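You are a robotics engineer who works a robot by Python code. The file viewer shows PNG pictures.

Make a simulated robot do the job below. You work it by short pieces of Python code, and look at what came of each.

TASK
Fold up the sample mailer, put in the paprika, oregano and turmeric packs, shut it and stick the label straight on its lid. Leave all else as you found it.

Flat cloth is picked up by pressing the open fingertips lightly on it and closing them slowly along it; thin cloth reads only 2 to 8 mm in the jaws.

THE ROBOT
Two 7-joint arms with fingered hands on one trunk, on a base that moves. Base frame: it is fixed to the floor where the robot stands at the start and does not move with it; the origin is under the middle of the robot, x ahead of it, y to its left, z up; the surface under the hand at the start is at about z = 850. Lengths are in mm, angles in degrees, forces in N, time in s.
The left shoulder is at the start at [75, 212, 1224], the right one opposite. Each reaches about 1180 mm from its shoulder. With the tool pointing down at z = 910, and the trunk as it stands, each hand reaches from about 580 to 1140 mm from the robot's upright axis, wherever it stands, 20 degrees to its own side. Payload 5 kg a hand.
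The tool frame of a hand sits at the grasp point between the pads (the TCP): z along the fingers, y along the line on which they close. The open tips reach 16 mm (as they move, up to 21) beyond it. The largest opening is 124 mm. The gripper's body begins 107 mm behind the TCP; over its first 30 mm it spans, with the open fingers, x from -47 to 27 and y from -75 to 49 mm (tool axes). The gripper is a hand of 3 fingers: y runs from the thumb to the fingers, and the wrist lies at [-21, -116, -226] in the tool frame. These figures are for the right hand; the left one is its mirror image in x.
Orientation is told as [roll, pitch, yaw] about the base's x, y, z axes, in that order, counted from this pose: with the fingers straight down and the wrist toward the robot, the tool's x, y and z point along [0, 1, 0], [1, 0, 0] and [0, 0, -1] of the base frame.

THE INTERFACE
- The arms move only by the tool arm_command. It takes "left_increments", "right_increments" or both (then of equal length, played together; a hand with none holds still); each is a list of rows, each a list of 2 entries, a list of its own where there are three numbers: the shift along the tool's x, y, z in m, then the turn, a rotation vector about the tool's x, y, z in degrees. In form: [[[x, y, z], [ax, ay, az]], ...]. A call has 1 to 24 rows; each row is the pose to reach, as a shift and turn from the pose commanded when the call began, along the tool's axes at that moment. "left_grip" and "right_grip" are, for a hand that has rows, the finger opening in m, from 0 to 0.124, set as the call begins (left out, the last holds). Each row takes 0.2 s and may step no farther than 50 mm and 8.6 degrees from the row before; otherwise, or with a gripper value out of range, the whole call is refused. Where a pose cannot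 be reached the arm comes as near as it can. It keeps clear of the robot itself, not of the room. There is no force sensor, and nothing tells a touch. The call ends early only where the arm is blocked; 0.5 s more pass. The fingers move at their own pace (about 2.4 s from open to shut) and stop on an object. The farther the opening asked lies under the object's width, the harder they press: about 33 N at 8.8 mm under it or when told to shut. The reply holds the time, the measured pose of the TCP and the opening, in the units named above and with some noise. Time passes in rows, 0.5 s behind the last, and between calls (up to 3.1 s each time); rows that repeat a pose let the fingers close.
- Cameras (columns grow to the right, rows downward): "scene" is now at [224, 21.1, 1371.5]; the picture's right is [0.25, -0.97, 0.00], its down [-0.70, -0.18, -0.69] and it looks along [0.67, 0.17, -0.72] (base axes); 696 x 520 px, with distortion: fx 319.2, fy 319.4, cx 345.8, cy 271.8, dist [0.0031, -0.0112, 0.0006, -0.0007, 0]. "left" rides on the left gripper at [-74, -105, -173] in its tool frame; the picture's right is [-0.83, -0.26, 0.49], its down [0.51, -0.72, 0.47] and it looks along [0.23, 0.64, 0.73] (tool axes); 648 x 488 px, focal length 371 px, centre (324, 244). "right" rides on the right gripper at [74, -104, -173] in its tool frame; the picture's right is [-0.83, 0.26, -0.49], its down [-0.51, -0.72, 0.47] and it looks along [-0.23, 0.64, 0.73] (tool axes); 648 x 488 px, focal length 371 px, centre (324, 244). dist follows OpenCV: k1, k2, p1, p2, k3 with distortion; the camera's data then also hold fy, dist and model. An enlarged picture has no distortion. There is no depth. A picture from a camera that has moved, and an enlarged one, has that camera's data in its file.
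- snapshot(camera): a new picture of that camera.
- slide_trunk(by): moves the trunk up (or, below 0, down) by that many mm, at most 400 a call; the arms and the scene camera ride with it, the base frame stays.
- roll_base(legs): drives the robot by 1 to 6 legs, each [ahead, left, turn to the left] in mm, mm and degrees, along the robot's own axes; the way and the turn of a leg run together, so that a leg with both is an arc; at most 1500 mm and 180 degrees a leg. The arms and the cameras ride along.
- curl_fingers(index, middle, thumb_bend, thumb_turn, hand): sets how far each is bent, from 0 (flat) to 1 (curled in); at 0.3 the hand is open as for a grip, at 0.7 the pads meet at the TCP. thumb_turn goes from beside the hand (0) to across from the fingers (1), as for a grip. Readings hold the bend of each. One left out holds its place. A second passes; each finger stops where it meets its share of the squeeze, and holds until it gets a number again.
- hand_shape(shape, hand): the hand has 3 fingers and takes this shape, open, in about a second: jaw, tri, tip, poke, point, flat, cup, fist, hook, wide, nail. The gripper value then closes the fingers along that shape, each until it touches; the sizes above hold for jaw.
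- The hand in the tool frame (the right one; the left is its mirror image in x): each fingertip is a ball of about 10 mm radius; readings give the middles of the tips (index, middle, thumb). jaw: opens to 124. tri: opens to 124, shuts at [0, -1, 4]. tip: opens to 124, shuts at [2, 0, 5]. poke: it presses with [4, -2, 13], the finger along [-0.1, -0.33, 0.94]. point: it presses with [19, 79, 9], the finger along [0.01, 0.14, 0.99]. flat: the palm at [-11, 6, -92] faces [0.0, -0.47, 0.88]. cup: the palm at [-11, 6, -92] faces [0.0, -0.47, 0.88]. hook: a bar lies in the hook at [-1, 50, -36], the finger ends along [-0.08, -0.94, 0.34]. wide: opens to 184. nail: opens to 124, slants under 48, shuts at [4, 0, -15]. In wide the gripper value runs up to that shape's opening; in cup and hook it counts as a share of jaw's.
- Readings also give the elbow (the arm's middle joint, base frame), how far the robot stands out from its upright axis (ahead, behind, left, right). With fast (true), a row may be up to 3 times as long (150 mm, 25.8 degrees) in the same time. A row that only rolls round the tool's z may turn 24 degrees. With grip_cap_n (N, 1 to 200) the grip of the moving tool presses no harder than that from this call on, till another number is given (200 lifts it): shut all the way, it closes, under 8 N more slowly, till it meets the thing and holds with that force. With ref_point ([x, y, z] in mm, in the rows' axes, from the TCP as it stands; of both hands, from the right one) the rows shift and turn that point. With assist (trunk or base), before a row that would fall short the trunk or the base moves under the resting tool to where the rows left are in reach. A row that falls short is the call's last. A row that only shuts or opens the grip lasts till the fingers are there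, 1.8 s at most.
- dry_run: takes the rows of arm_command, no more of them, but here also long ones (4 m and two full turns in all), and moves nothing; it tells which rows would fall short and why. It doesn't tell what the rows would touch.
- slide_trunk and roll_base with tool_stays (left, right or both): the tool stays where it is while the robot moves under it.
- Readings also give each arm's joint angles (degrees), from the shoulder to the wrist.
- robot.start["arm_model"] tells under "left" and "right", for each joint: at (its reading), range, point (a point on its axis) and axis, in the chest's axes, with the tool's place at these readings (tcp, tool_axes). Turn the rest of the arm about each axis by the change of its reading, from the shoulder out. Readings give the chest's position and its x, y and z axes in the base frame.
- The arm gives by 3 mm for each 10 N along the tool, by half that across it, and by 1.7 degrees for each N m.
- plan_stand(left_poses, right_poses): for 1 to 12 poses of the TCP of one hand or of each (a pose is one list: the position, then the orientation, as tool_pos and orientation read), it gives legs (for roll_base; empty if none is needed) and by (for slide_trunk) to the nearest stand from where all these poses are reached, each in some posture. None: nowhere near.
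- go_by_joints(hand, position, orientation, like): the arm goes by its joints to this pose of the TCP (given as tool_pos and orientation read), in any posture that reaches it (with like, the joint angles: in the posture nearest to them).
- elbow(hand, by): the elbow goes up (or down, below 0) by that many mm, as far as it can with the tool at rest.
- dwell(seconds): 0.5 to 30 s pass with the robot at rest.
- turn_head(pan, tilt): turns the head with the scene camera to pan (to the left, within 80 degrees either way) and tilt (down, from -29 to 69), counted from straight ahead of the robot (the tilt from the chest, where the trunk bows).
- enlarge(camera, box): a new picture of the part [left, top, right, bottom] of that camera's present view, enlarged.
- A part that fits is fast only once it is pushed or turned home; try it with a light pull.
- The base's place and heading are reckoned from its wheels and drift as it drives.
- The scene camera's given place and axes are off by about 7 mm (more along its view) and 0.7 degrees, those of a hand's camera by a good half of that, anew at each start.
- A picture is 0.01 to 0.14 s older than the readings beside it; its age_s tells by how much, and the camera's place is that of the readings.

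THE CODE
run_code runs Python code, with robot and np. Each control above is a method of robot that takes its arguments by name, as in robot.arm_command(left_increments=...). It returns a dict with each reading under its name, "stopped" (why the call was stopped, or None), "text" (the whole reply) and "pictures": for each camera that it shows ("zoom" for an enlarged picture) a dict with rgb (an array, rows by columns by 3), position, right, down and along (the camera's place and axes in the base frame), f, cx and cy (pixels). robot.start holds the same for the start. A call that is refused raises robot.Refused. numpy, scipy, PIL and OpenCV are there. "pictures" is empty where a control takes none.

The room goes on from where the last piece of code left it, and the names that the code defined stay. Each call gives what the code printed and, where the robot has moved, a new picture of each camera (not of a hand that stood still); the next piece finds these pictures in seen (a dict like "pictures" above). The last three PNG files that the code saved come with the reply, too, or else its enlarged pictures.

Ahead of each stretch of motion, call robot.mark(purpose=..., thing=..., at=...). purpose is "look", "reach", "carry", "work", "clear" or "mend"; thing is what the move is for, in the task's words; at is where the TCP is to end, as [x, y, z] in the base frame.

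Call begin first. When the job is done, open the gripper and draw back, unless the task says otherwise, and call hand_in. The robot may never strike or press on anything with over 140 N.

Request:
begin()

```text
The code runs in /workdir/runs/start0.
clock: 0.0
left_tool_pos: [565.7, 365.2, 1032.0]
left_orientation: [0.1, 0.0, -0.1]
left_grip_width: 123.4
left_shape: jaw
left_bend: [0.3, 0.3, 0.3, 0.97]
left_fingertips: [[-8.7, 70.5, 3.7], [16.5, 71.7, 5.0], [-0.2, -72.3, 2.0]]
left_joint angles: [45.5, 53.9, 6.1, 135.6, 54.2, -102.5, 33.1]
left_elbow: [191.7, 600.1, 964.8]
right_tool_pos: [682.9, -99.2, 959.0]
right_orientation: [0.0, 0.1, 0.0]
right_grip_width: 123.7
right_shape: jaw
right_bend: [0.3, 0.3, 0.3, 0.97]
right_fingertips: [[8.7, 71.0, 4.4], [-16.0, 71.9, 4.5], [-0.4, -71.6, 2.3]]
right_joint angles: [57.8, 5.3, -15.9, 123.1, 3.3, -114.4, 17.8]
right_elbow: [339.2, -245.9, 824.5]
trunk travel left (down, up): [-419.0, 144.0]
robot x, y, heading: [1.2, 0.1, -0.1]
stands out: [779.0, 264.0, 698.0, 318.0]
chest position: [58.3, -0.1, 1234.5]
chest axes: [[0.8802, 0.0, -0.4746], [0.0, 1.0, 0.0], [0.4746, 0.0, 0.8802]]
head pan, tilt: [14.2, 46.4]
at 0 s; pictures: scene, right, left
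```

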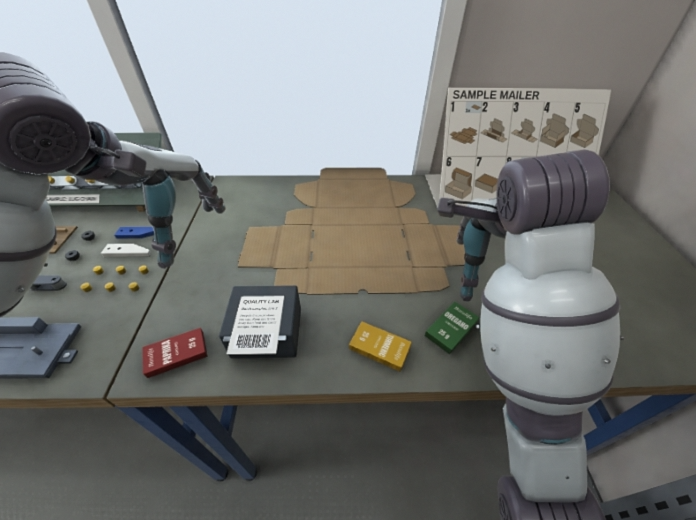

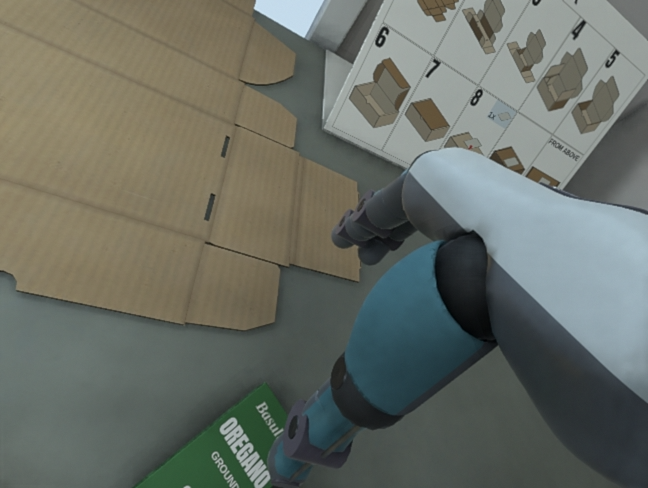

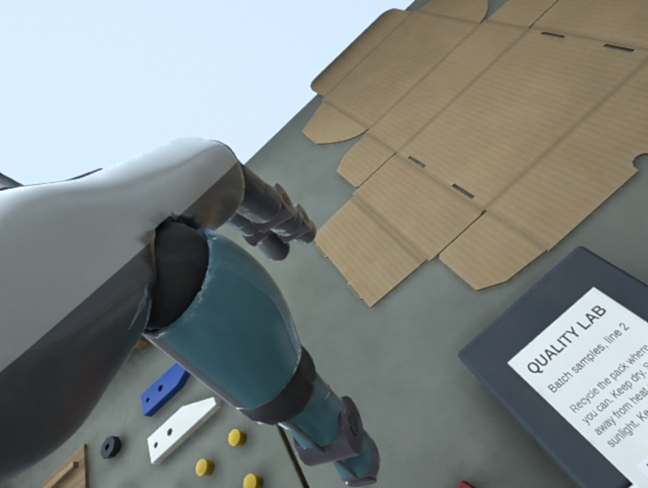

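```python
from PIL import Image
import cv2, json
print(robot.start.keys())
for k,v in robot.start['pictures'].items():
    print(k,{a:b for a,b in v.items() if a!='rgb'})
print(json.dumps(robot.start['arm_model']))
def save(p,n): Image.fromarray(np.array(p['rgb']).astype(np.uint8)).save(n)
r=robot.enlarge(camera='scene',box=[435,80,620,215]); save(r['pictures']['zoom'],'a.png')
r=robot.enlarge(camera='right',box=[320,0,648,220]); save(r['pictures']['zoom'],'b.png')
r=robot.enlarge(camera='scene',box=[225,150,485,310]); save(r['pictures']['zoom'],'c.png')
print(r['text'])
```

```text
dict_keys(['stopped', 'text', 'clock', 'left_tool_pos', 'left_orientation', 'left_grip_width', 'left_shape', 'left_bend', 'left_fingertips', 'left_joint angles', 'left_elbow', 'right_tool_pos', 'right_orientation', 'right_grip_width', 'right_shape', 'right_bend', 'right_fingertips', 'right_joint angles', 'right_elbow', 'trunk travel left (down, up)', 'robot x, y, heading', 'stands out', 'chest position', 'chest axes', 'head pan, tilt', 'pictures', 'arm_model'])
scene {'position': array([ 224. ,   21.1, 1371.5]), 'right': array([ 0.2457, -0.9693,  0.    ]), 'down': array([-0.7015, -0.1778, -0.6901]), 'along': array([ 0.669 ,  0.1696, -0.7237]), 'f': 319.2, 'cx': 345.8, 'cy': 271.8, 'fy': 319.4, 'dist': array([ 0.0031, -0.0112,  0.0006, -0.0007,  0.    ]), 'model': 'radial', 'age_s': 0.046}
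right {'position': array([ 577.5,  -25.9, 1131.9]), 'right': array([ 0.2618, -0.8299,  0.4926]), 'down': array([-0.7211, -0.5074, -0.4717]), 'along': array([ 0.6415, -0.2317, -0.7313]), 'f': 371.0, 'cx': 324.0, 'cy': 244.0, 'age_s': 0.025}
left {'position': array([ 461.7,  291.9, 1205.1]), 'right': array([-0.2627, -0.8295, -0.4927]), 'down': array([-0.7219,  0.5079, -0.47  ]), 'along': array([ 0.6402,  0.2322, -0.7322]), 'f': 371.0, 'cx': 324.0, 'cy': 244.0, 'age_s': 0.023}
{"left": {"at": [45.47, 53.89, 6.13, 135.58, 54.21, -102.51, 33.11], "range": [[-66.0, 170.0], [-23.0, 147.0], [-147.0, 147.0], [2.0, 144.0], [-164.0, 164.0], [-115.0, 115.0], [-172.0, 172.0]], "point": [[20.0, 127.9, 0.0], [20.0, 211.7, 0.0], [80.3, 327.7, -59.3], [243.8, 600.5, -170.1], [291.2, 547.1, -42.9], [334.7, 387.1, 207.4], [384.7, 387.1, 184.4]], "axis": [[0.0, -1.0, 0.0], [0.7013, 0.0, 0.7129], [-0.4201, -0.8079, 0.4133], [0.6475, -0.586, -0.4872], [-0.145, 0.5329, -0.8337], [-0.2281, -0.8379, -0.4959], [-0.9085, 0.0001, 0.4178]], "slides": [false, false, false, false, false, false, false], "tcp": [543.6, 365.7, 63.7], "tool_axes": [[-0.0001, 1.0, -0.0004], [0.8805, 0.0003, 0.4741], [0.4741, -0.0003, -0.8805]]}, "right": {"at": [57.77, 5.32, -15.88, 123.11, 3.29, -114.35, 17.83], "range": [[-66.0, 170.0], [-23.0, 147.0], [-147.0, 147.0], [2.0, 144.0], [-164.0, 164.0], [-115.0, 115.0], [-172.0, 172.0]], "point": [[20.0, -128.0, 0.0], [20.0, -211.7, 0.0], [140.9, -225.0, -76.2], [442.1, -246.3, -225.3], [476.2, -204.3, -89.9], [472.5, -120.6, 198.5], [522.4, -120.6, 175.5]], "axis": [[0.0, -1.0, 0.0], [-0.5333, 0.0, -0.8459], [0.8423, -0.0927, -0.531], [0.0705, -0.9577, 0.2791], [-0.0124, 0.2789, 0.9602], [0.1277, -0.952, 0.2782], [0.9086, -0.0002, -0.4177]], "slides": [false, false, false,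 false, false, false, false], "tcp": [681.4, -99.3, 54.8], "tool_axes": [[0.0002, 1.0, 0.0], [0.8804, -0.0002, 0.4743], [0.4743, -0.0001, -0.8804]]}}
2.68 times; it has an f, cx and cy of its own
at 0 s; pictures: a.png, b.png, c.png
```

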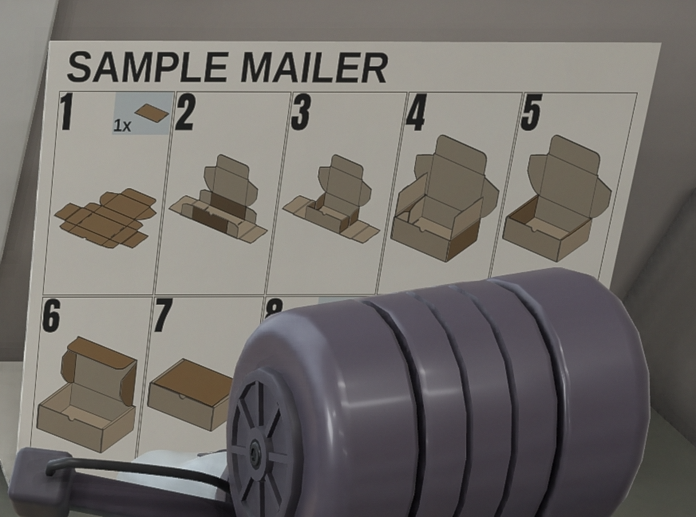

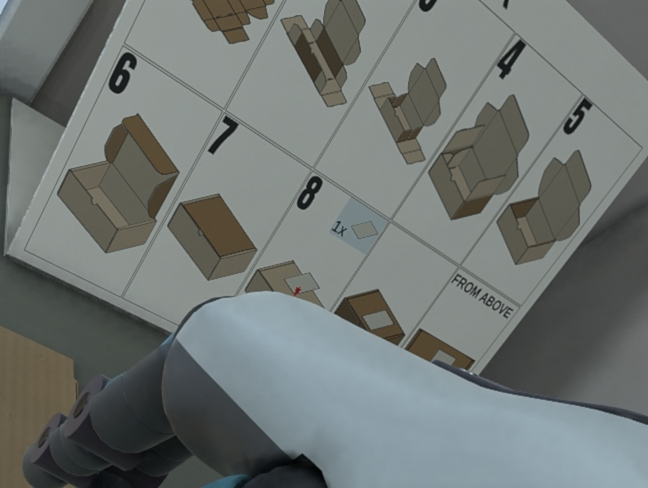

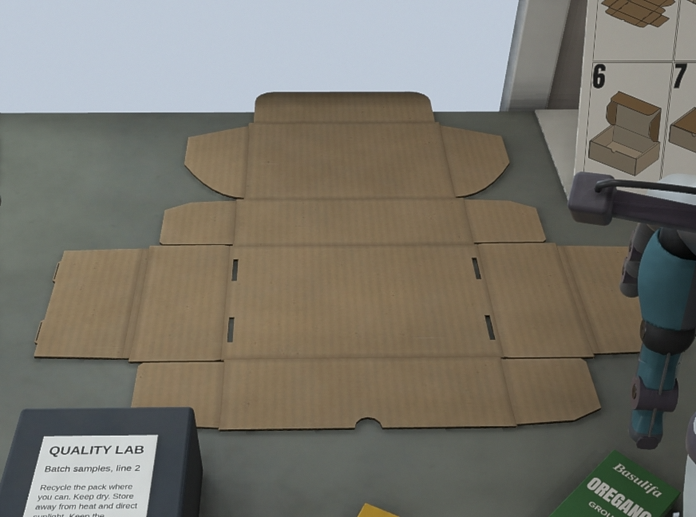

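```python
r=robot.enlarge(camera='scene',box=[445,98,545,160]); save(r['pictures']['zoom'],'a.png')
r=robot.enlarge(camera='scene',box=[520,98,610,160]); save(r['pictures']['zoom'],'b.png')
r=robot.enlarge(camera='right',box=[420,80,600,200]); save(r['pictures']['zoom'],'c.png')
```

```text
at 0 s; pictures: a.png, b.png, c.png
```

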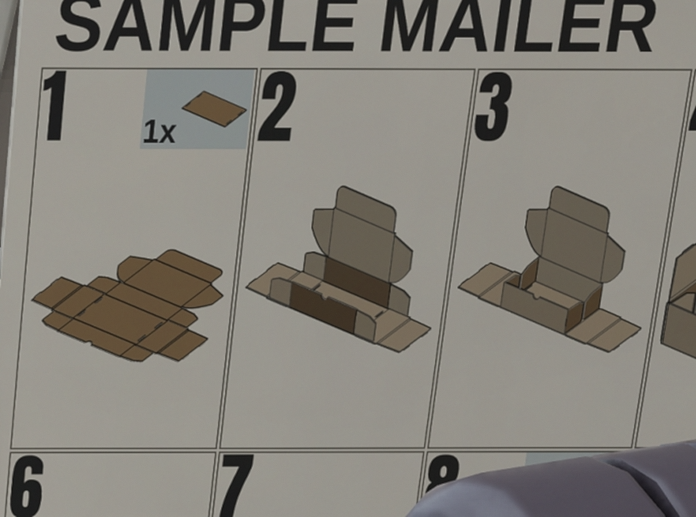

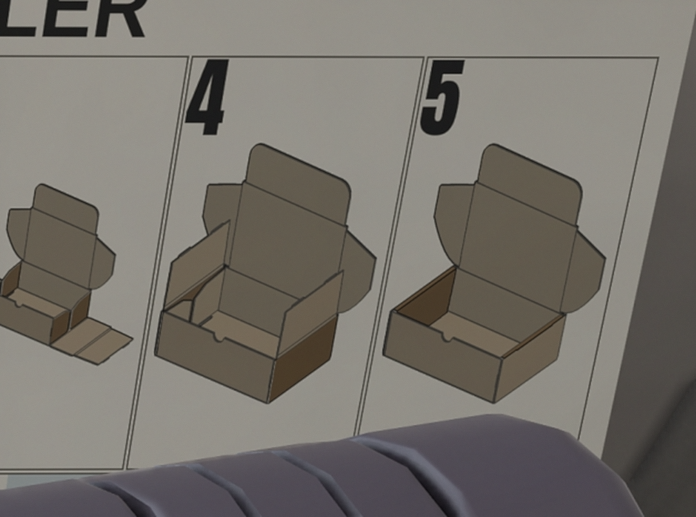

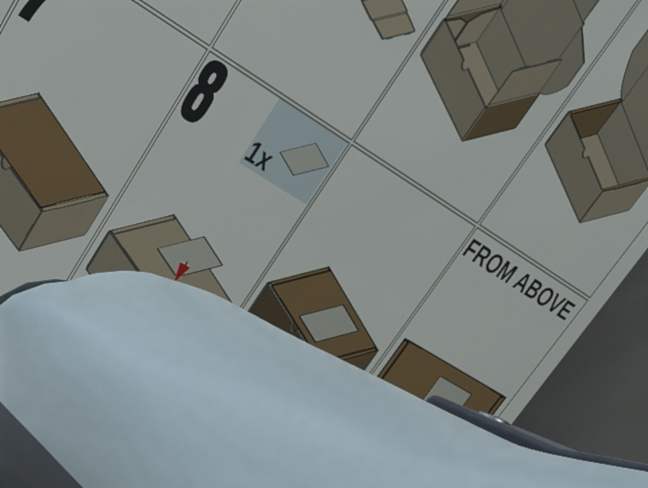

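```python
r=robot.enlarge(camera='scene',box=[130,270,320,390]); save(r['pictures']['zoom'],'a.png')
r=robot.enlarge(camera='scene',box=[335,285,495,390]); save(r['pictures']['zoom'],'b.png')
r=robot.enlarge(camera='right',box=[335,40,475,160]); save(r['pictures']['zoom'],'c.png')
```

```text
at 0 s; pictures: a.png, b.png, c.png
```

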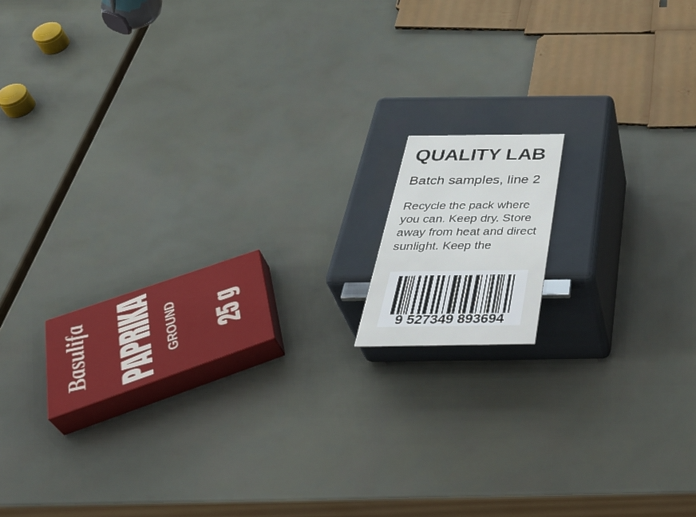

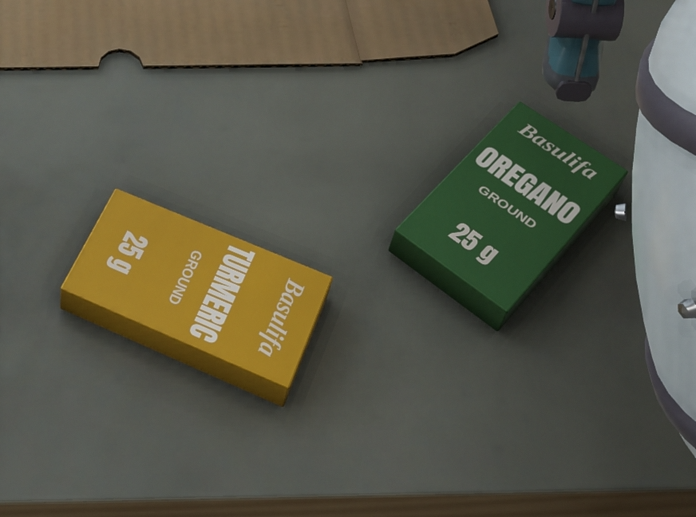

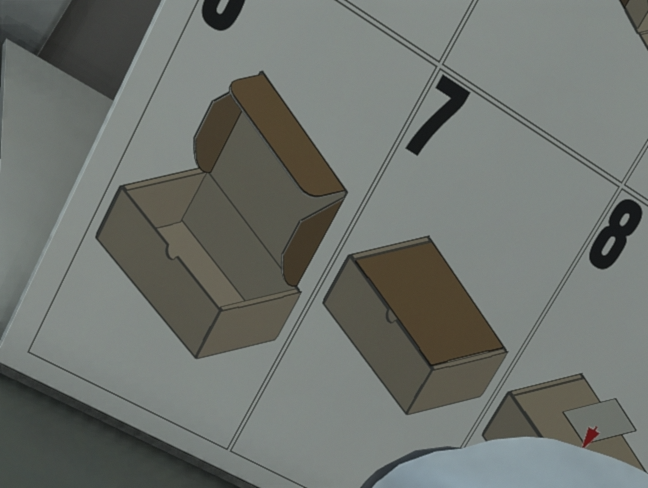

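```python
from scipy.spatial.transform import Rotation as Rot
def proj(p,P):
    P=np.asarray(P,float); d=P-np.array(p['position'])
    x=d@np.array(p['right']); y=d@np.array(p['down']); z=d@np.array(p['along'])
    x=x/z;y=y/z
    if p.get('dist') is not None:
        k1,k2,p1,p2,k3=p['dist']; r2=x*x+y*y; s=1+k1*r2+k2*r2**2+k3*r2**3
        x,y=x*s+2*p1*x*y+p2*(r2+2*x*x), y*s+p1*(r2+2*y*y)+2*p2*x*y
    return np.stack([p['f']*x+p['cx'],p.get('fy',p['f'])*y+p['cy']],-1)
def ray(p,uv):
    x=(uv[0]-p['cx'])/p['f']; y=(uv[1]-p['cy'])/p.get('fy',p['f'])
    if p.get('dist') is not None:
        o=cv2.undistortPoints(np.array([[[x,y]]],float),np.eye(3),np.array(p['dist'],float))[0,0]; x,y=o
    d=x*np.array(p['right'])+y*np.array(p['down'])+np.array(p['along'])
    return np.array(p['position'],float),d/np.linalg.norm(d)
def onz(p,uv,z=850):
    o,d=ray(p,uv); return o+d*(z-o[2])/d[2]
def tri(*obs):
    A=np.zeros((3,3));b=np.zeros(3);R=[]
    for p,uv in obs:
        o,d=ray(p,uv); M=np.eye(3)-np.outer(d,d); A+=M;b+=M@o;R.append((o,M))
    X=np.linalg.solve(A,b); return X.round(1),[round(float(np.linalg.norm(M@(X-o))),1) for o,M in R]
def rect(p,x0,x1,y0,y1,z=850,s=1.5,grid=50):
    W=int((y1-y0)*s);H=int((x1-x0)*s)
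    yy,xx=np.meshgrid(y1-np.arange(W)/s,x1-np.arange(H)/s)
    uv=proj(p,np.stack([xx,yy,np.full_like(xx,z)],-1)).astype(np.float32)
    im=cv2.remap(np.ascontiguousarray(p['rgb']).astype(np.uint8),uv[...,0],uv[...,1],cv2.INTER_CUBIC)
    if grid:
        for x in range(int(np.ceil(x0/grid))*grid,int(x1),grid):
            v=int((x1-x)*s); cv2.line(im,(0,v),(10,v),(255,255,0),1); cv2.putText(im,str(x),(12,v+4),0,0.4,(255,255,0),1)
            for y in range(int(np.ceil(y0/grid))*grid,int(y1),grid):
                cv2.drawMarker(im,(int((y1-y)*s),v),(255,255,0),0,5)
        for y in range(int(np.ceil(y0/grid))*grid,int(y1),grid):
            u=int((y1-y)*s); cv2.putText(im,str(y),(u-12,12),0,0.4,(255,255,0),1)
    return im
S0=robot.start['pictures']
def zoom(c,box): return robot.enlarge(camera=c,box=list(box))['pictures']['zoom']
Z0=zoom('scene',[225,150,485,310])
for n,p in (('a',Z0),('b',S0['right']),('c',S0['left'])):
    Image.fromarray(rect(p,560,1130,-150,480,850,1.5)).save(n+'.png')
```

```text
at 0 s; pictures: a.png, b.png, c.png
```

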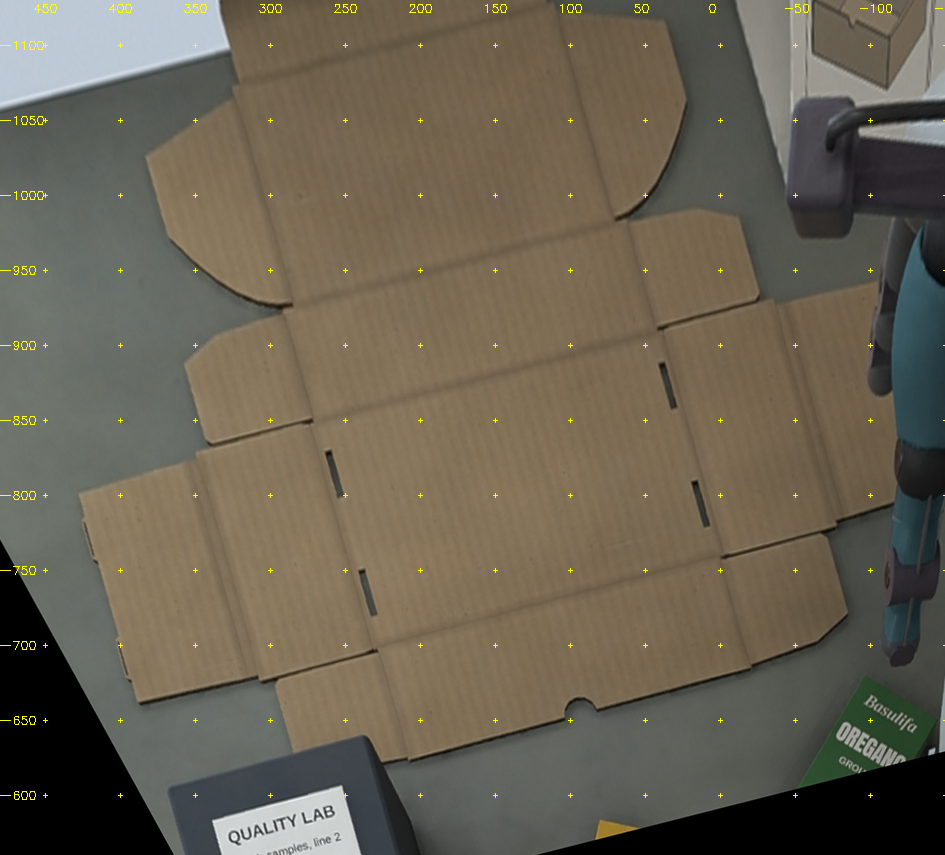

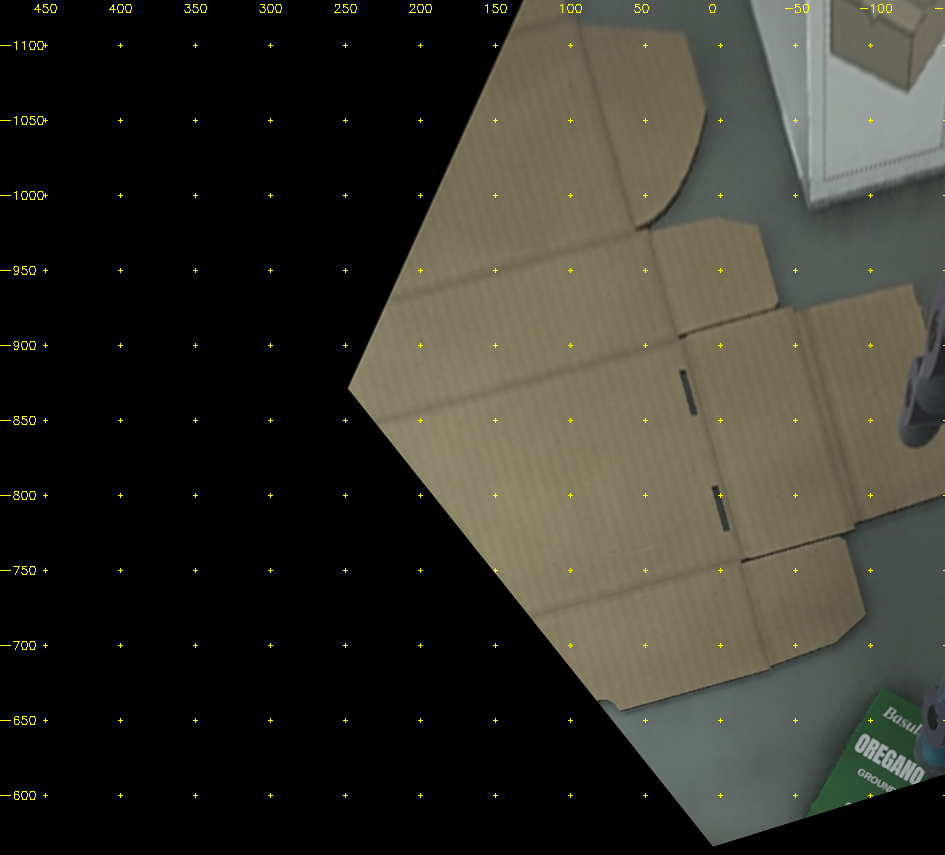

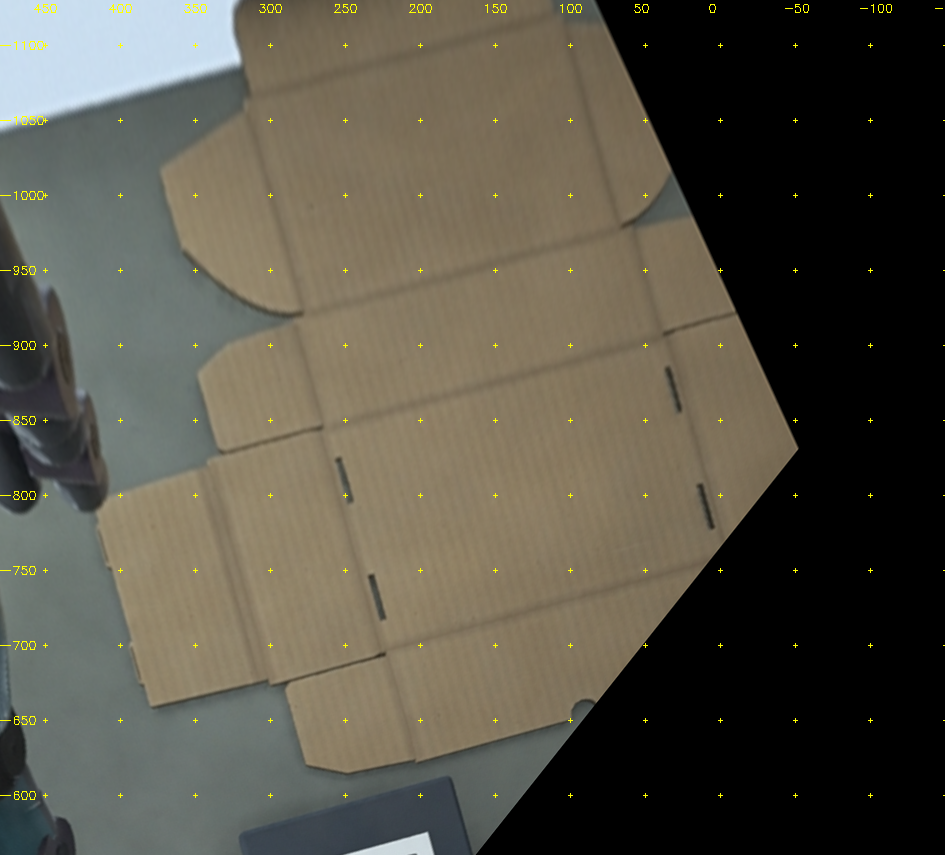

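```python
ZL1=zoom('left',[295,140,535,320]); save(ZL1,'a.png')
ZR1=zoom('right',[150,120,430,340]); save(ZR1,'b.png')
ZL2=zoom('left',[280,0,520,180]); save(ZL2,'c.png')
```

```text
at 0 s; pictures: a.png, b.png, c.png
```

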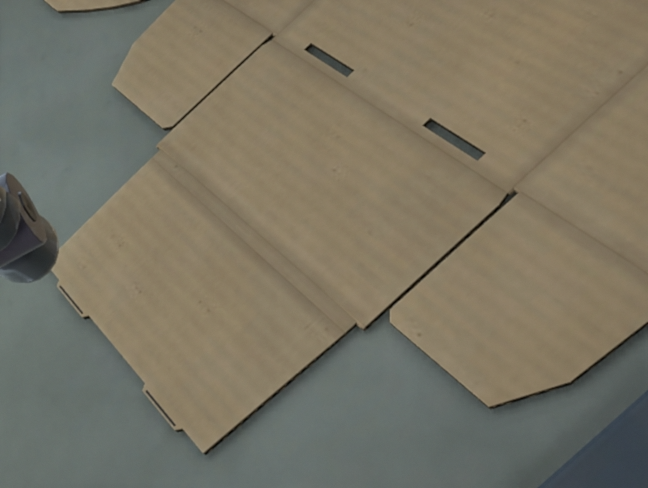

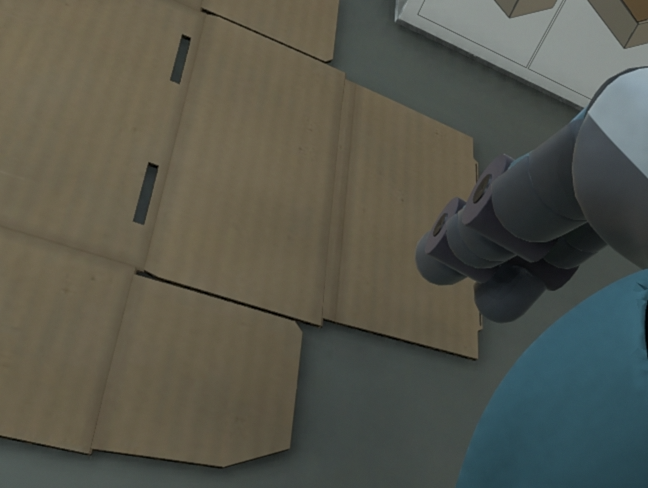

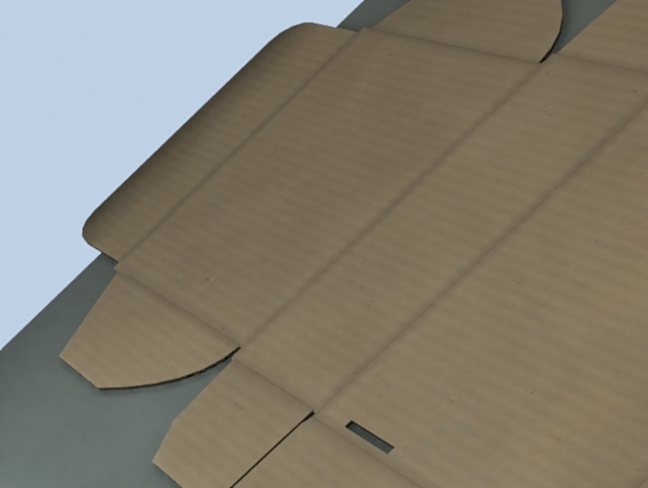

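```python
print({a:b for a,b in ZL1.items() if a!='rgb'})
print({a:b for a,b in Z0.items() if a!='rgb'})
def tiles(cam,box,n):
    l,t,r_,b=box; W,H=(696,520) if cam=='scene' else (648,488)
    w=(r_-l)/n; h=w*H/W; m=int(np.ceil((b-t)/h)); out=[]
    for i in range(n):
        for j in range(m):
            x=l+i*w;y=min(t+j*h,H-h)
            out.append(zoom(cam,[max(0,int(x-3)),max(0,int(y-3)),min(W,int(x+w+3)),min(H,int(y+h+3))]))
    return out
def rectm(ps,fn,W,H):
    uu,vv=np.meshgrid(np.arange(W),np.arange(H)); P=fn(uu,vv); im=np.zeros((H,W,3),np.uint8)
    for p in ps:
        uv=proj(p,P).astype(np.float32); h,w=p['rgb'].shape[:2]
        ok=(uv[...,0]>1)&(uv[...,0]<w-2)&(uv[...,1]>1)&(uv[...,1]<h-2)
        a=cv2.remap(np.ascontiguousarray(p['rgb']).astype(np.uint8),uv[...,0],uv[...,1],cv2.INTER_CUBIC); im[ok]=a[ok]
    return im
T0={'scene':tiles('scene',[120,150,500,400],3),'left':tiles('left',[280,0,648,488],2),'right':tiles('right',[0,0,420,488],2)}
print([len(v) for v in T0.values()])
th=np.radians(15); EX=np.array([np.cos(th),np.sin(th),0]); EY=np.array([-np.sin(th),np.cos(th),0]); C0=np.array([800,122,0.])
def fn0(u,v,s=2,z=853): 
    u=np.asarray(u,float);v=np.asarray(v,float)
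    return C0+EX*(380-v[...,None]/s)+EY*(300-u[...,None]/s)+np.array([0,0,z])
for n,c in zip('abc',('scene','left','right')):
    Image.fromarray(rectm(T0[c],fn0,1200,1100)).save(n+'.png')
```

```text
{'position': array([ 461.7,  291.9, 1205.1]), 'right': array([-0.2627, -0.8295, -0.4927]), 'down': array([-0.7219,  0.5079, -0.47  ]), 'along': array([ 0.6402,  0.2322, -0.7322]), 'f': 1001.7, 'cx': 78.3, 'cy': 281.8, 'age_s': 0.023}
{'position': array([ 224. ,   21.1, 1371.5]), 'right': array([ 0.2457, -0.9693,  0.    ]), 'down': array([-0.7015, -0.1778, -0.6901]), 'along': array([ 0.669 ,  0.1696, -0.7237]), 'f': 854.0, 'cx': 322.8, 'cy': 370.6, 'age_s': 0.046}
[9, 8, 8]
at 0 s; pictures: a.png, b.png, c.png
```

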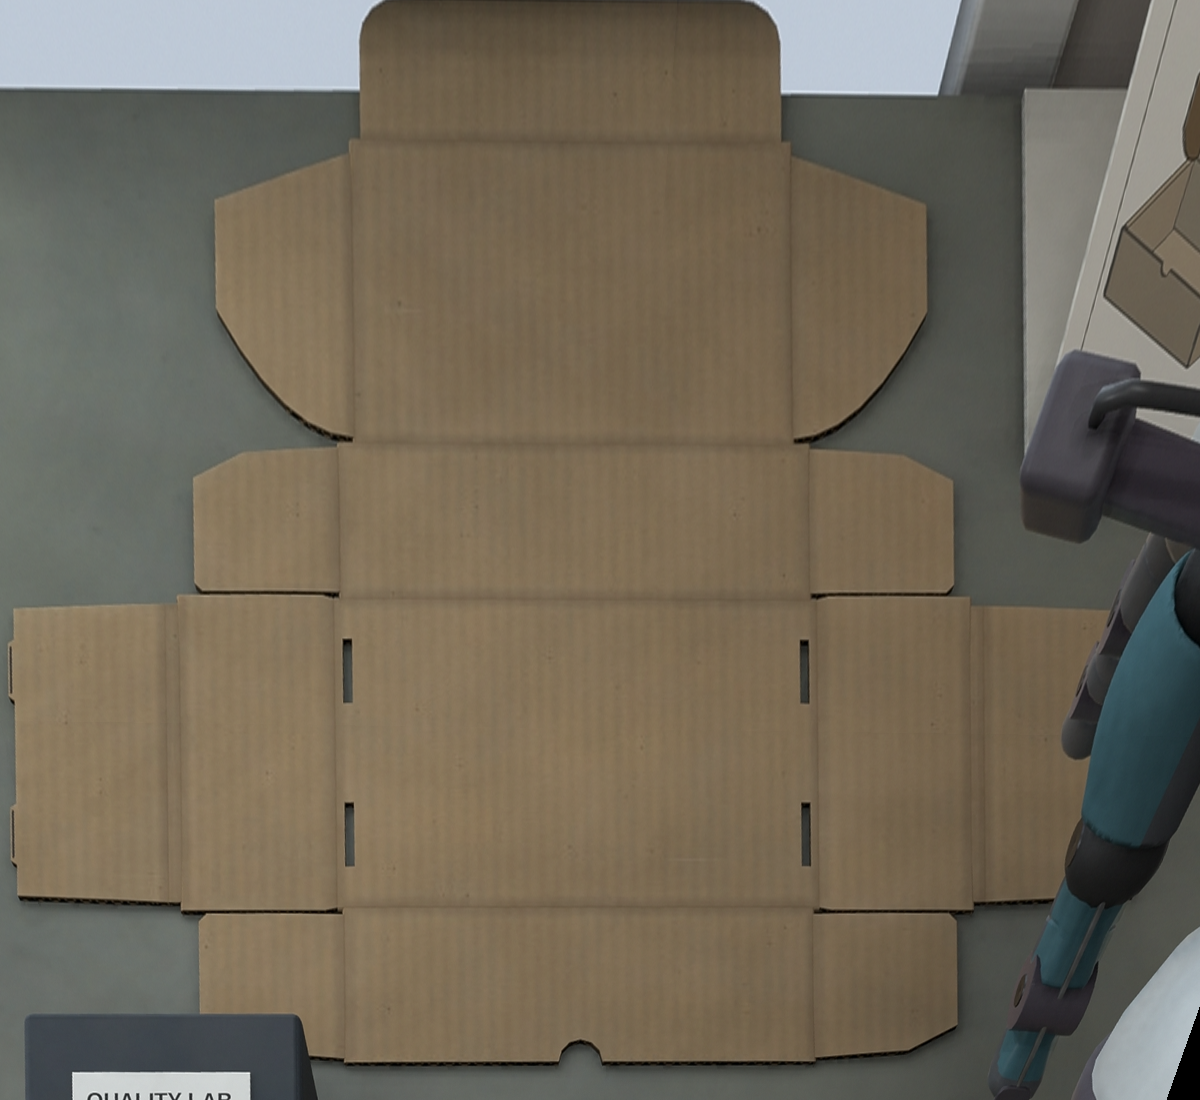

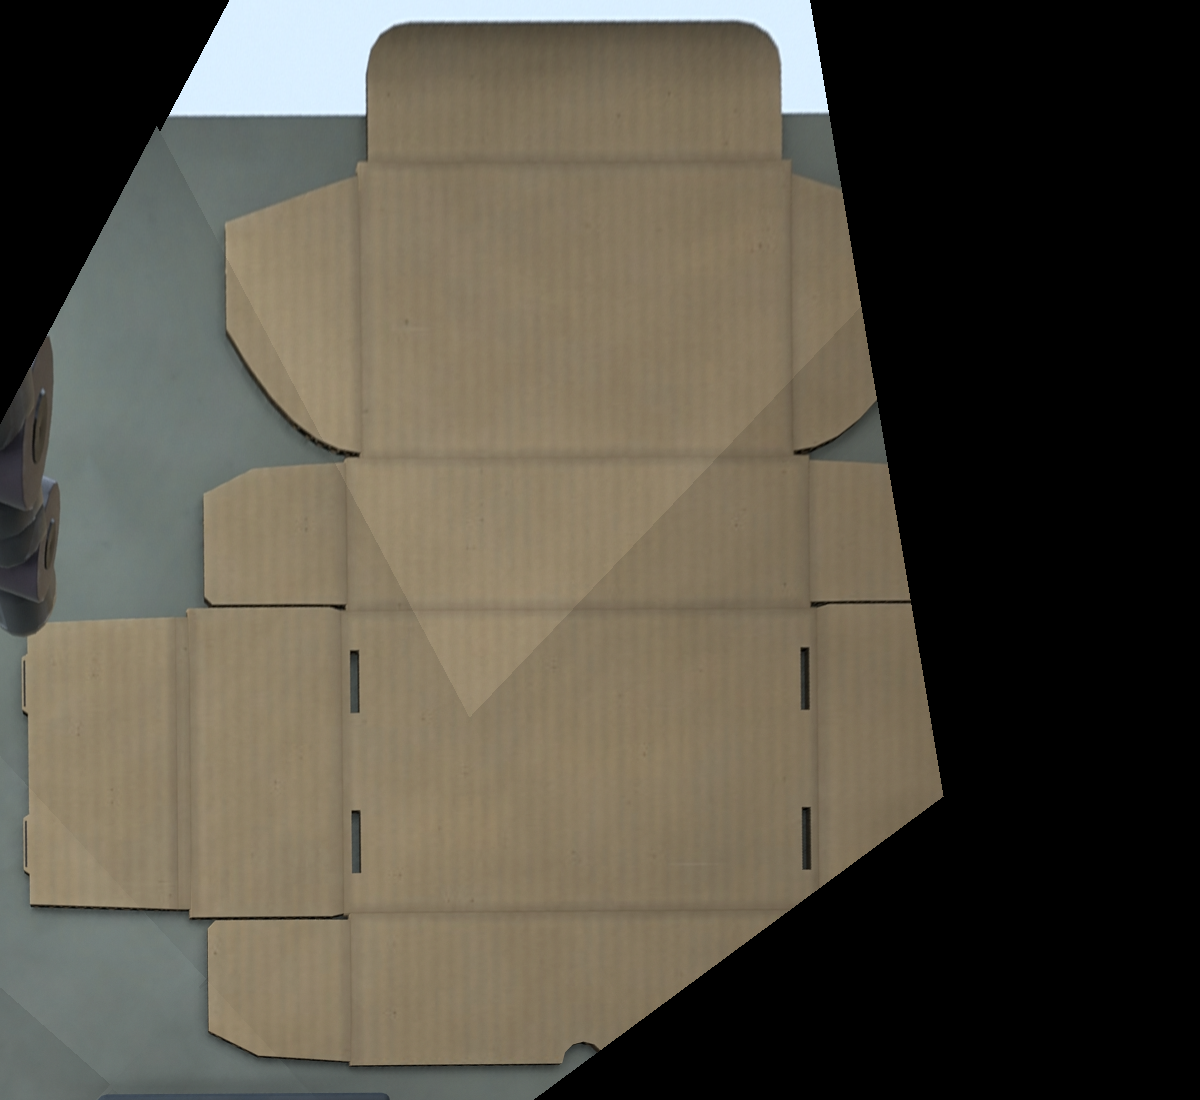

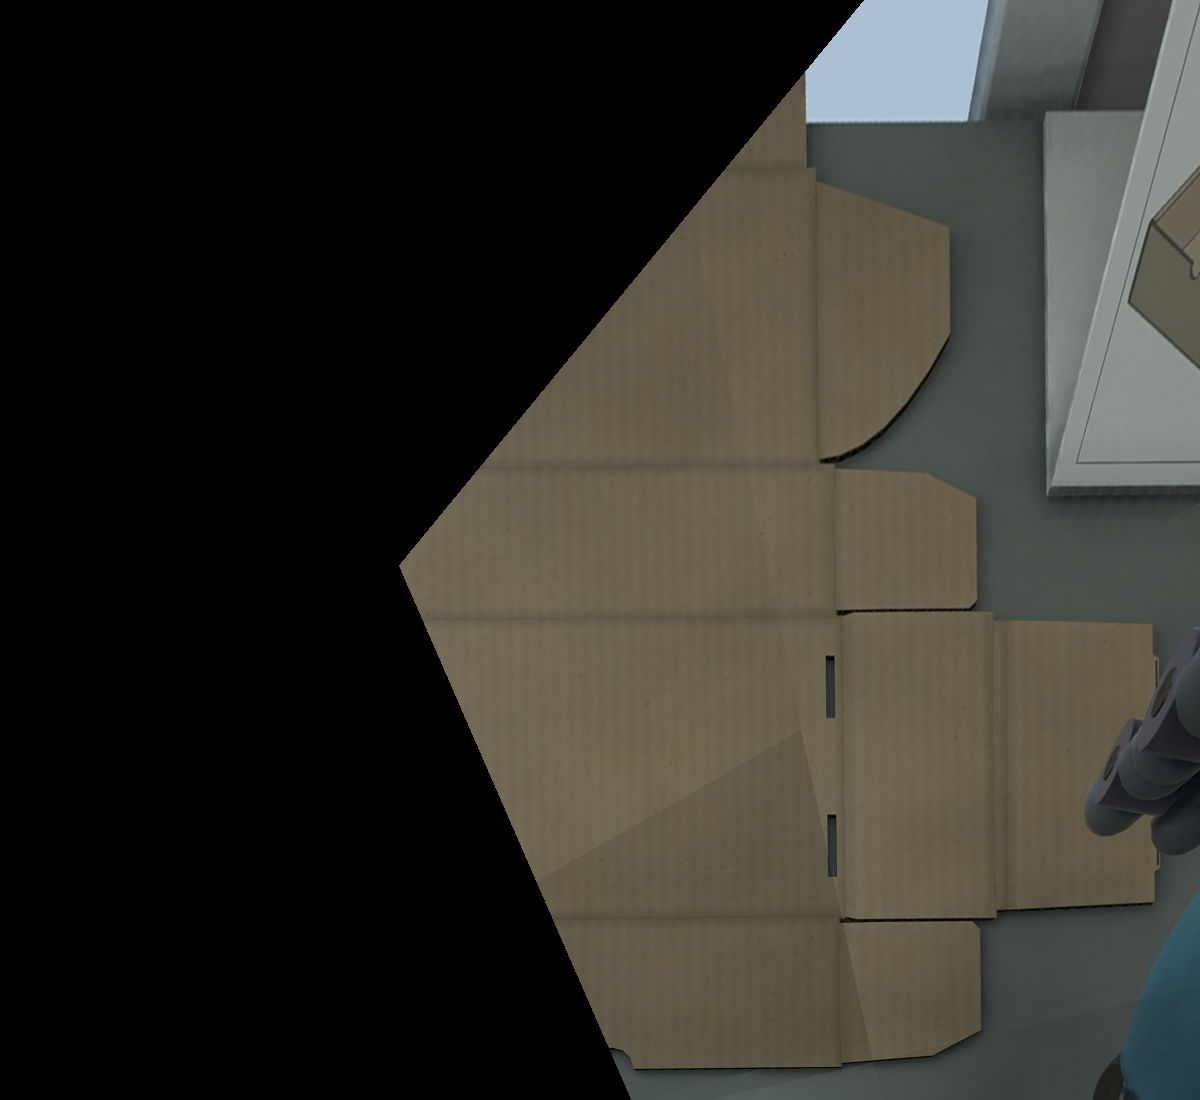

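```python
from scipy.optimize import least_squares
corr={
'rbs_tl':dict(scene=(800,640),left=(801,648),right=(826,656)),
'rbs_br':dict(scene=(809,703),left=(809,710),right=(835,718)),
'rfs_tl':dict(scene=(802,803),left=(803,808),right=(828,815)),
'rfs_br':dict(scene=(811,866),left=(811,869),right=(837,877)),
'lbs_tl':dict(scene=(343,639),left=(350,651)),
'lfs_br':dict(scene=(354,866),left=(361,873)),
'lid_fr':dict(scene=(790,143),left=(791,160),right=(816,168)),
'lid_fl':dict(scene=(349,140),left=(357,163)),
'fw_l':dict(scene=(345,1061),left=(350,1064)),
'fw_r':dict(scene=(815,1061),right=(841,1066)),
'fe_r':dict(scene=(957,1025),right=(981,1029)),
'lf_r':dict(scene=(926,205),right=(949,227)),
'lf_l':dict(scene=(215,199),left=(226,223)),
'iw_ln':dict(scene=(18,896),left=(31,904)),
'ow_rf':dict(scene=(970,598),right=(993,612)),
'ow_rn':dict(scene=(973,909),right=(996,917)),
'ow_ln':dict(scene=(181,910),left=(190,916)),
'ow_lf':dict(scene=(178,595),left=(187,609)),
'be_l':dict(scene=(193,478),left=(204,493)),
'be_r':dict(scene=(953,481),right=(976,498)),
'bw_r':dict(scene=(809,445),left=(809,455),right=(834,464)),
'bw_l':dict(scene=(338,445),left=(345,459)),
}
def corrected(p,e):
    # e: shift in camera axes (mm), rotvec in camera axes (deg)
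    R=np.array([p['right'],p['down'],p['along']]).T
    R2=R@Rot.from_rotvec(np.radians(e[3:])).as_matrix()
    q=dict(p); q['position']=np.array(p['position'])+R@e[:3]; q['right'],q['down'],q['along']=R2.T; return q
names=list(corr); cams=['scene','left','right']
obs=[(i,c,proj(S0[c],fn0(*uv))) for i,n in enumerate(names) for c,uv in corr[n].items()]
sig={'scene':np.array([4,4,6,.4,.4,.4]),'left':np.array([2.3,2.3,3.5,.25,.25,.25]),'right':np.array([2.3,2.3,3.5,.25,.25,.25])}
def res(x,flat):
    E={c:x[6*i:6*i+6] for i,c in enumerate(cams)}; P=x[19:].reshape(-1,3); z0=x[18]
    Q={c:corrected(S0[c],E[c]) for c in cams}
    r=[(proj(Q[c],P[i])-uv)/0.25 for i,c,uv in obs]+[E[c]/sig[c] for c in cams]
    w=np.array([0.1 if 's_' in n else flat for n in names])
    r.append((P[:,2]-z0)/w); r.append([(z0-852)/5])
    return np.concatenate(r)
x0=np.concatenate([np.zeros(18),[852],np.concatenate([fn0(*corr[n]['scene']) for n in names])])
for flat in (20,0.5):
    s=least_squares(res,x0,args=(flat,)); print('cost',s.cost,'z0',s.x[18]); print(s.x[:18].reshape(3,6).round(2))
    P=s.x[19:].reshape(-1,3)
    for n,p in zip(names,P): print(n,p.round(1),np.round([(p-C0)@EX,(p-C0)@EY],1))
CE={c:s.x[6*i:6*i+6] for i,c in enumerate(cams)}
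```

```text
cost 7.573711983528373 z0 846.5457549370752
[[ 3.39  2.38 -1.28 -0.18  0.44 -0.25]
 [ 1.07 -0.56 -2.92  0.04  0.09  0.02]
 [-1.53 -2.59 -1.37 -0.07 -0.07  0.07]]
rbs_tl [887.9  30.7 846.6] [  61.3 -111. ]
rbs_br [858.5  18.2 846.5] [  29.6 -115.4]
rfs_tl [809.2   8.6 846.6] [ -20.5 -111.9]
rfs_br [780.   -3.8 846.5] [ -51.9 -116.3]
lbs_tl [826.9 253.3 846.5] [ 59.9 119.8]
lfs_br [718.5 218.6 846.5] [-53.7 114.4]
lid_fr [1127.3  100.1  847. ] [ 310.5 -105.9]
lid_fl [1068.6  314.1  846.7] [309.2 116.1]
fw_l [623.2 198.5 845.3] [-150.9  119.6]
fw_r [687.5 -31.1 844. ] [-148.3 -118.8]
fe_r [725.2 -96.5 843. ] [-128.8 -191.7]
lf_r [1111.1   26.   849.5] [ 275.7 -173.3]
lf_l [1021.1  370.9  847.1] [278.  183.2]
iw_ln [660.  377.9 845.8] [-69.  283.4]
ow_rf [931.4 -46.3 846.8] [  83.4 -196.6]
ow_rn [782.  -88.5 845.1] [ -71.9 -198.7]
ow_ln [675.4 297.5 845.2] [-74.9 201.8]
ow_lf [827.9 339.6 844.8] [ 83.2 203. ]
be_l [884.9 346.2 846.9] [140.1 194.6]
be_r [981.4 -22.8 849.7] [ 137.8 -186.8]
bw_r [984.1  52.1 846.6] [ 159.8 -115.1]
bw_l [921.9 281.  845.7] [158.9 122.1]
cost 9.921141299720665 z0 845.5018351522361
[[ 3.1   1.57 -1.64 -0.26  0.45 -0.27]
 [ 1.51 -0.33 -2.53  0.01  0.05  0.  ]
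 [-1.36 -2.88 -2.1  -0.19 -0.11  0.08]]
rbs_tl [888.4  30.8 845.5] [  61.8 -111. ]
rbs_br [859.   18.3 845.5] [  30.1 -115.4]
rfs_tl [809.6   8.7 845.5] [ -20.1 -111.9]
rfs_br [780.3  -3.7 845.5] [ -51.6 -116.3]
lbs_tl [827.2 253.6 845.5] [ 60.4 120. ]
lfs_br [718.8 218.8 845.5] [-53.4 114.5]
lid_fr [1128.7  100.2  845.5] [ 311.9 -106.1]
lid_fl [1069.4  314.7  845.5] [310.1 116.4]
fw_l [622.9 198.8 845.4] [-151.2  120. ]
fw_r [686.4 -31.  845.4] [-149.4 -118.4]
fe_r [723.3 -96.  845.4] [-130.5 -190.7]
lf_r [1117.1   26.3  845.5] [ 281.5 -174.6]
lf_l [1022.4  371.6  845.5] [279.4 183.5]
iw_ln [659.7 378.  845.5] [-69.3 283.5]
ow_rf [932.3 -46.5 845.5] [  84.1 -197. ]
ow_rn [781.1 -88.5 845.5] [ -72.7 -198.5]
ow_ln [674.9 297.6 845.4] [-75.4 202. ]
ow_lf [826.6 339.7 845.4] [ 82.  203.4]
be_l [885.7 346.7 845.6] [141.  194.9]
be_r [986.6 -23.  845.5] [ 142.7 -188.3]
bw_r [984.9  52.3 845.5] [ 160.6 -115.2]
bw_l [921.4 281.4 845.4] [158.5 122.5]
at 0 s; pictures: none, as the robot has not moved
```

```python
def cal(p,c): return corrected(p,CE[c])
BO=np.array([803.5,123.5,0.]); bth=np.radians(15.3)
def setframe(o,t):
    global BO,bth,BX,BY,RB
    BO=np.array([o[0],o[1],0.]); bth=t; BX=np.array([np.cos(t),np.sin(t),0]); BY=np.array([-np.sin(t),np.cos(t),0]); RB=np.array([BX,BY,[0,0,1]]).T
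setframe(BO,bth)
def B(x,y,z): return BO+BX*x+BY*y+np.array([0,0,z])
def toB(P): return (np.asarray(P)-BO)@RB
for n,p in zip(names,P): print(n,toB(p).round(1))
def rectB(ps,x0,x1,y0,y1,z,s=2,grid=50):
    W=int((y1-y0)*s);H=int((x1-x0)*s)
    fn=lambda u,v: BO+BX*(x1-v[...,None]/s)+BY*(y1-u[...,None]/s)+np.array([0,0,z])
    im=rectm(ps,fn,W,H)
    if grid:
        for x in range(int(np.ceil(x0/grid))*grid,int(x1),grid):
            v=int((x1-x)*s); cv2.putText(im,str(x),(2,v+4),0,0.4,(255,255,0),1)
            for y in range(int(np.ceil(y0/grid))*grid,int(y1),grid):
                cv2.drawMarker(im,(int((y1-y)*s),v),(255,255,0),0,5)
        for y in range(int(np.ceil(y0/grid))*grid,int(y1),grid):
            u=int((y1-y)*s); cv2.putText(im,str(y),(u-12,12),0,0.4,(255,255,0),1)
    return im
TS=tiles('scene',[0,80,696,430],3)
Image.fromarray(rectB([cal(p,'scene') for p in TS],-420,420,-500,650,844,1.0)).save('a.png')
ZL3=zoom('left',[440,230,648,488]); save(ZL3,'b.png')
ZS3=zoom('scene',[205,275,315,365]); save(ZS3,'c.png')
```

```text
rbs_tl [  57.5 -111.8  845.5]
rbs_br [  25.8 -116.1  845.5]
rfs_tl [ -24.5 -112.4  845.5]
rfs_br [ -56.  -116.6  845.5]
lbs_tl [ 57.2 119.2 845.5]
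lfs_br [-56.6 114.3 845.5]
lid_fr [ 307.6 -108.3  845.5]
lid_fl [306.9 114.2 845.5]
fw_l [-154.3  120.3  845.4]
fw_r [-153.7 -118.1  845.4]
fe_r [-135.2 -190.5  845.4]
lf_r [ 276.9 -176.5  845.5]
lf_l [276.6 181.5 845.5]
iw_ln [-71.5 283.4 845.5]
ow_rf [  79.3 -198.   845.5]
ow_rn [ -77.6 -198.6  845.5]
ow_ln [-78.1 201.9 845.4]
ow_lf [ 79.3 202.4 845.4]
be_l [138.2 193.6 845.6]
be_r [ 138.  -189.6  845.5]
bw_r [ 156.2 -116.6  845.5]
bw_l [155.4 121.2 845.4]
at 0 s; pictures: a.png, b.png, c.png
```

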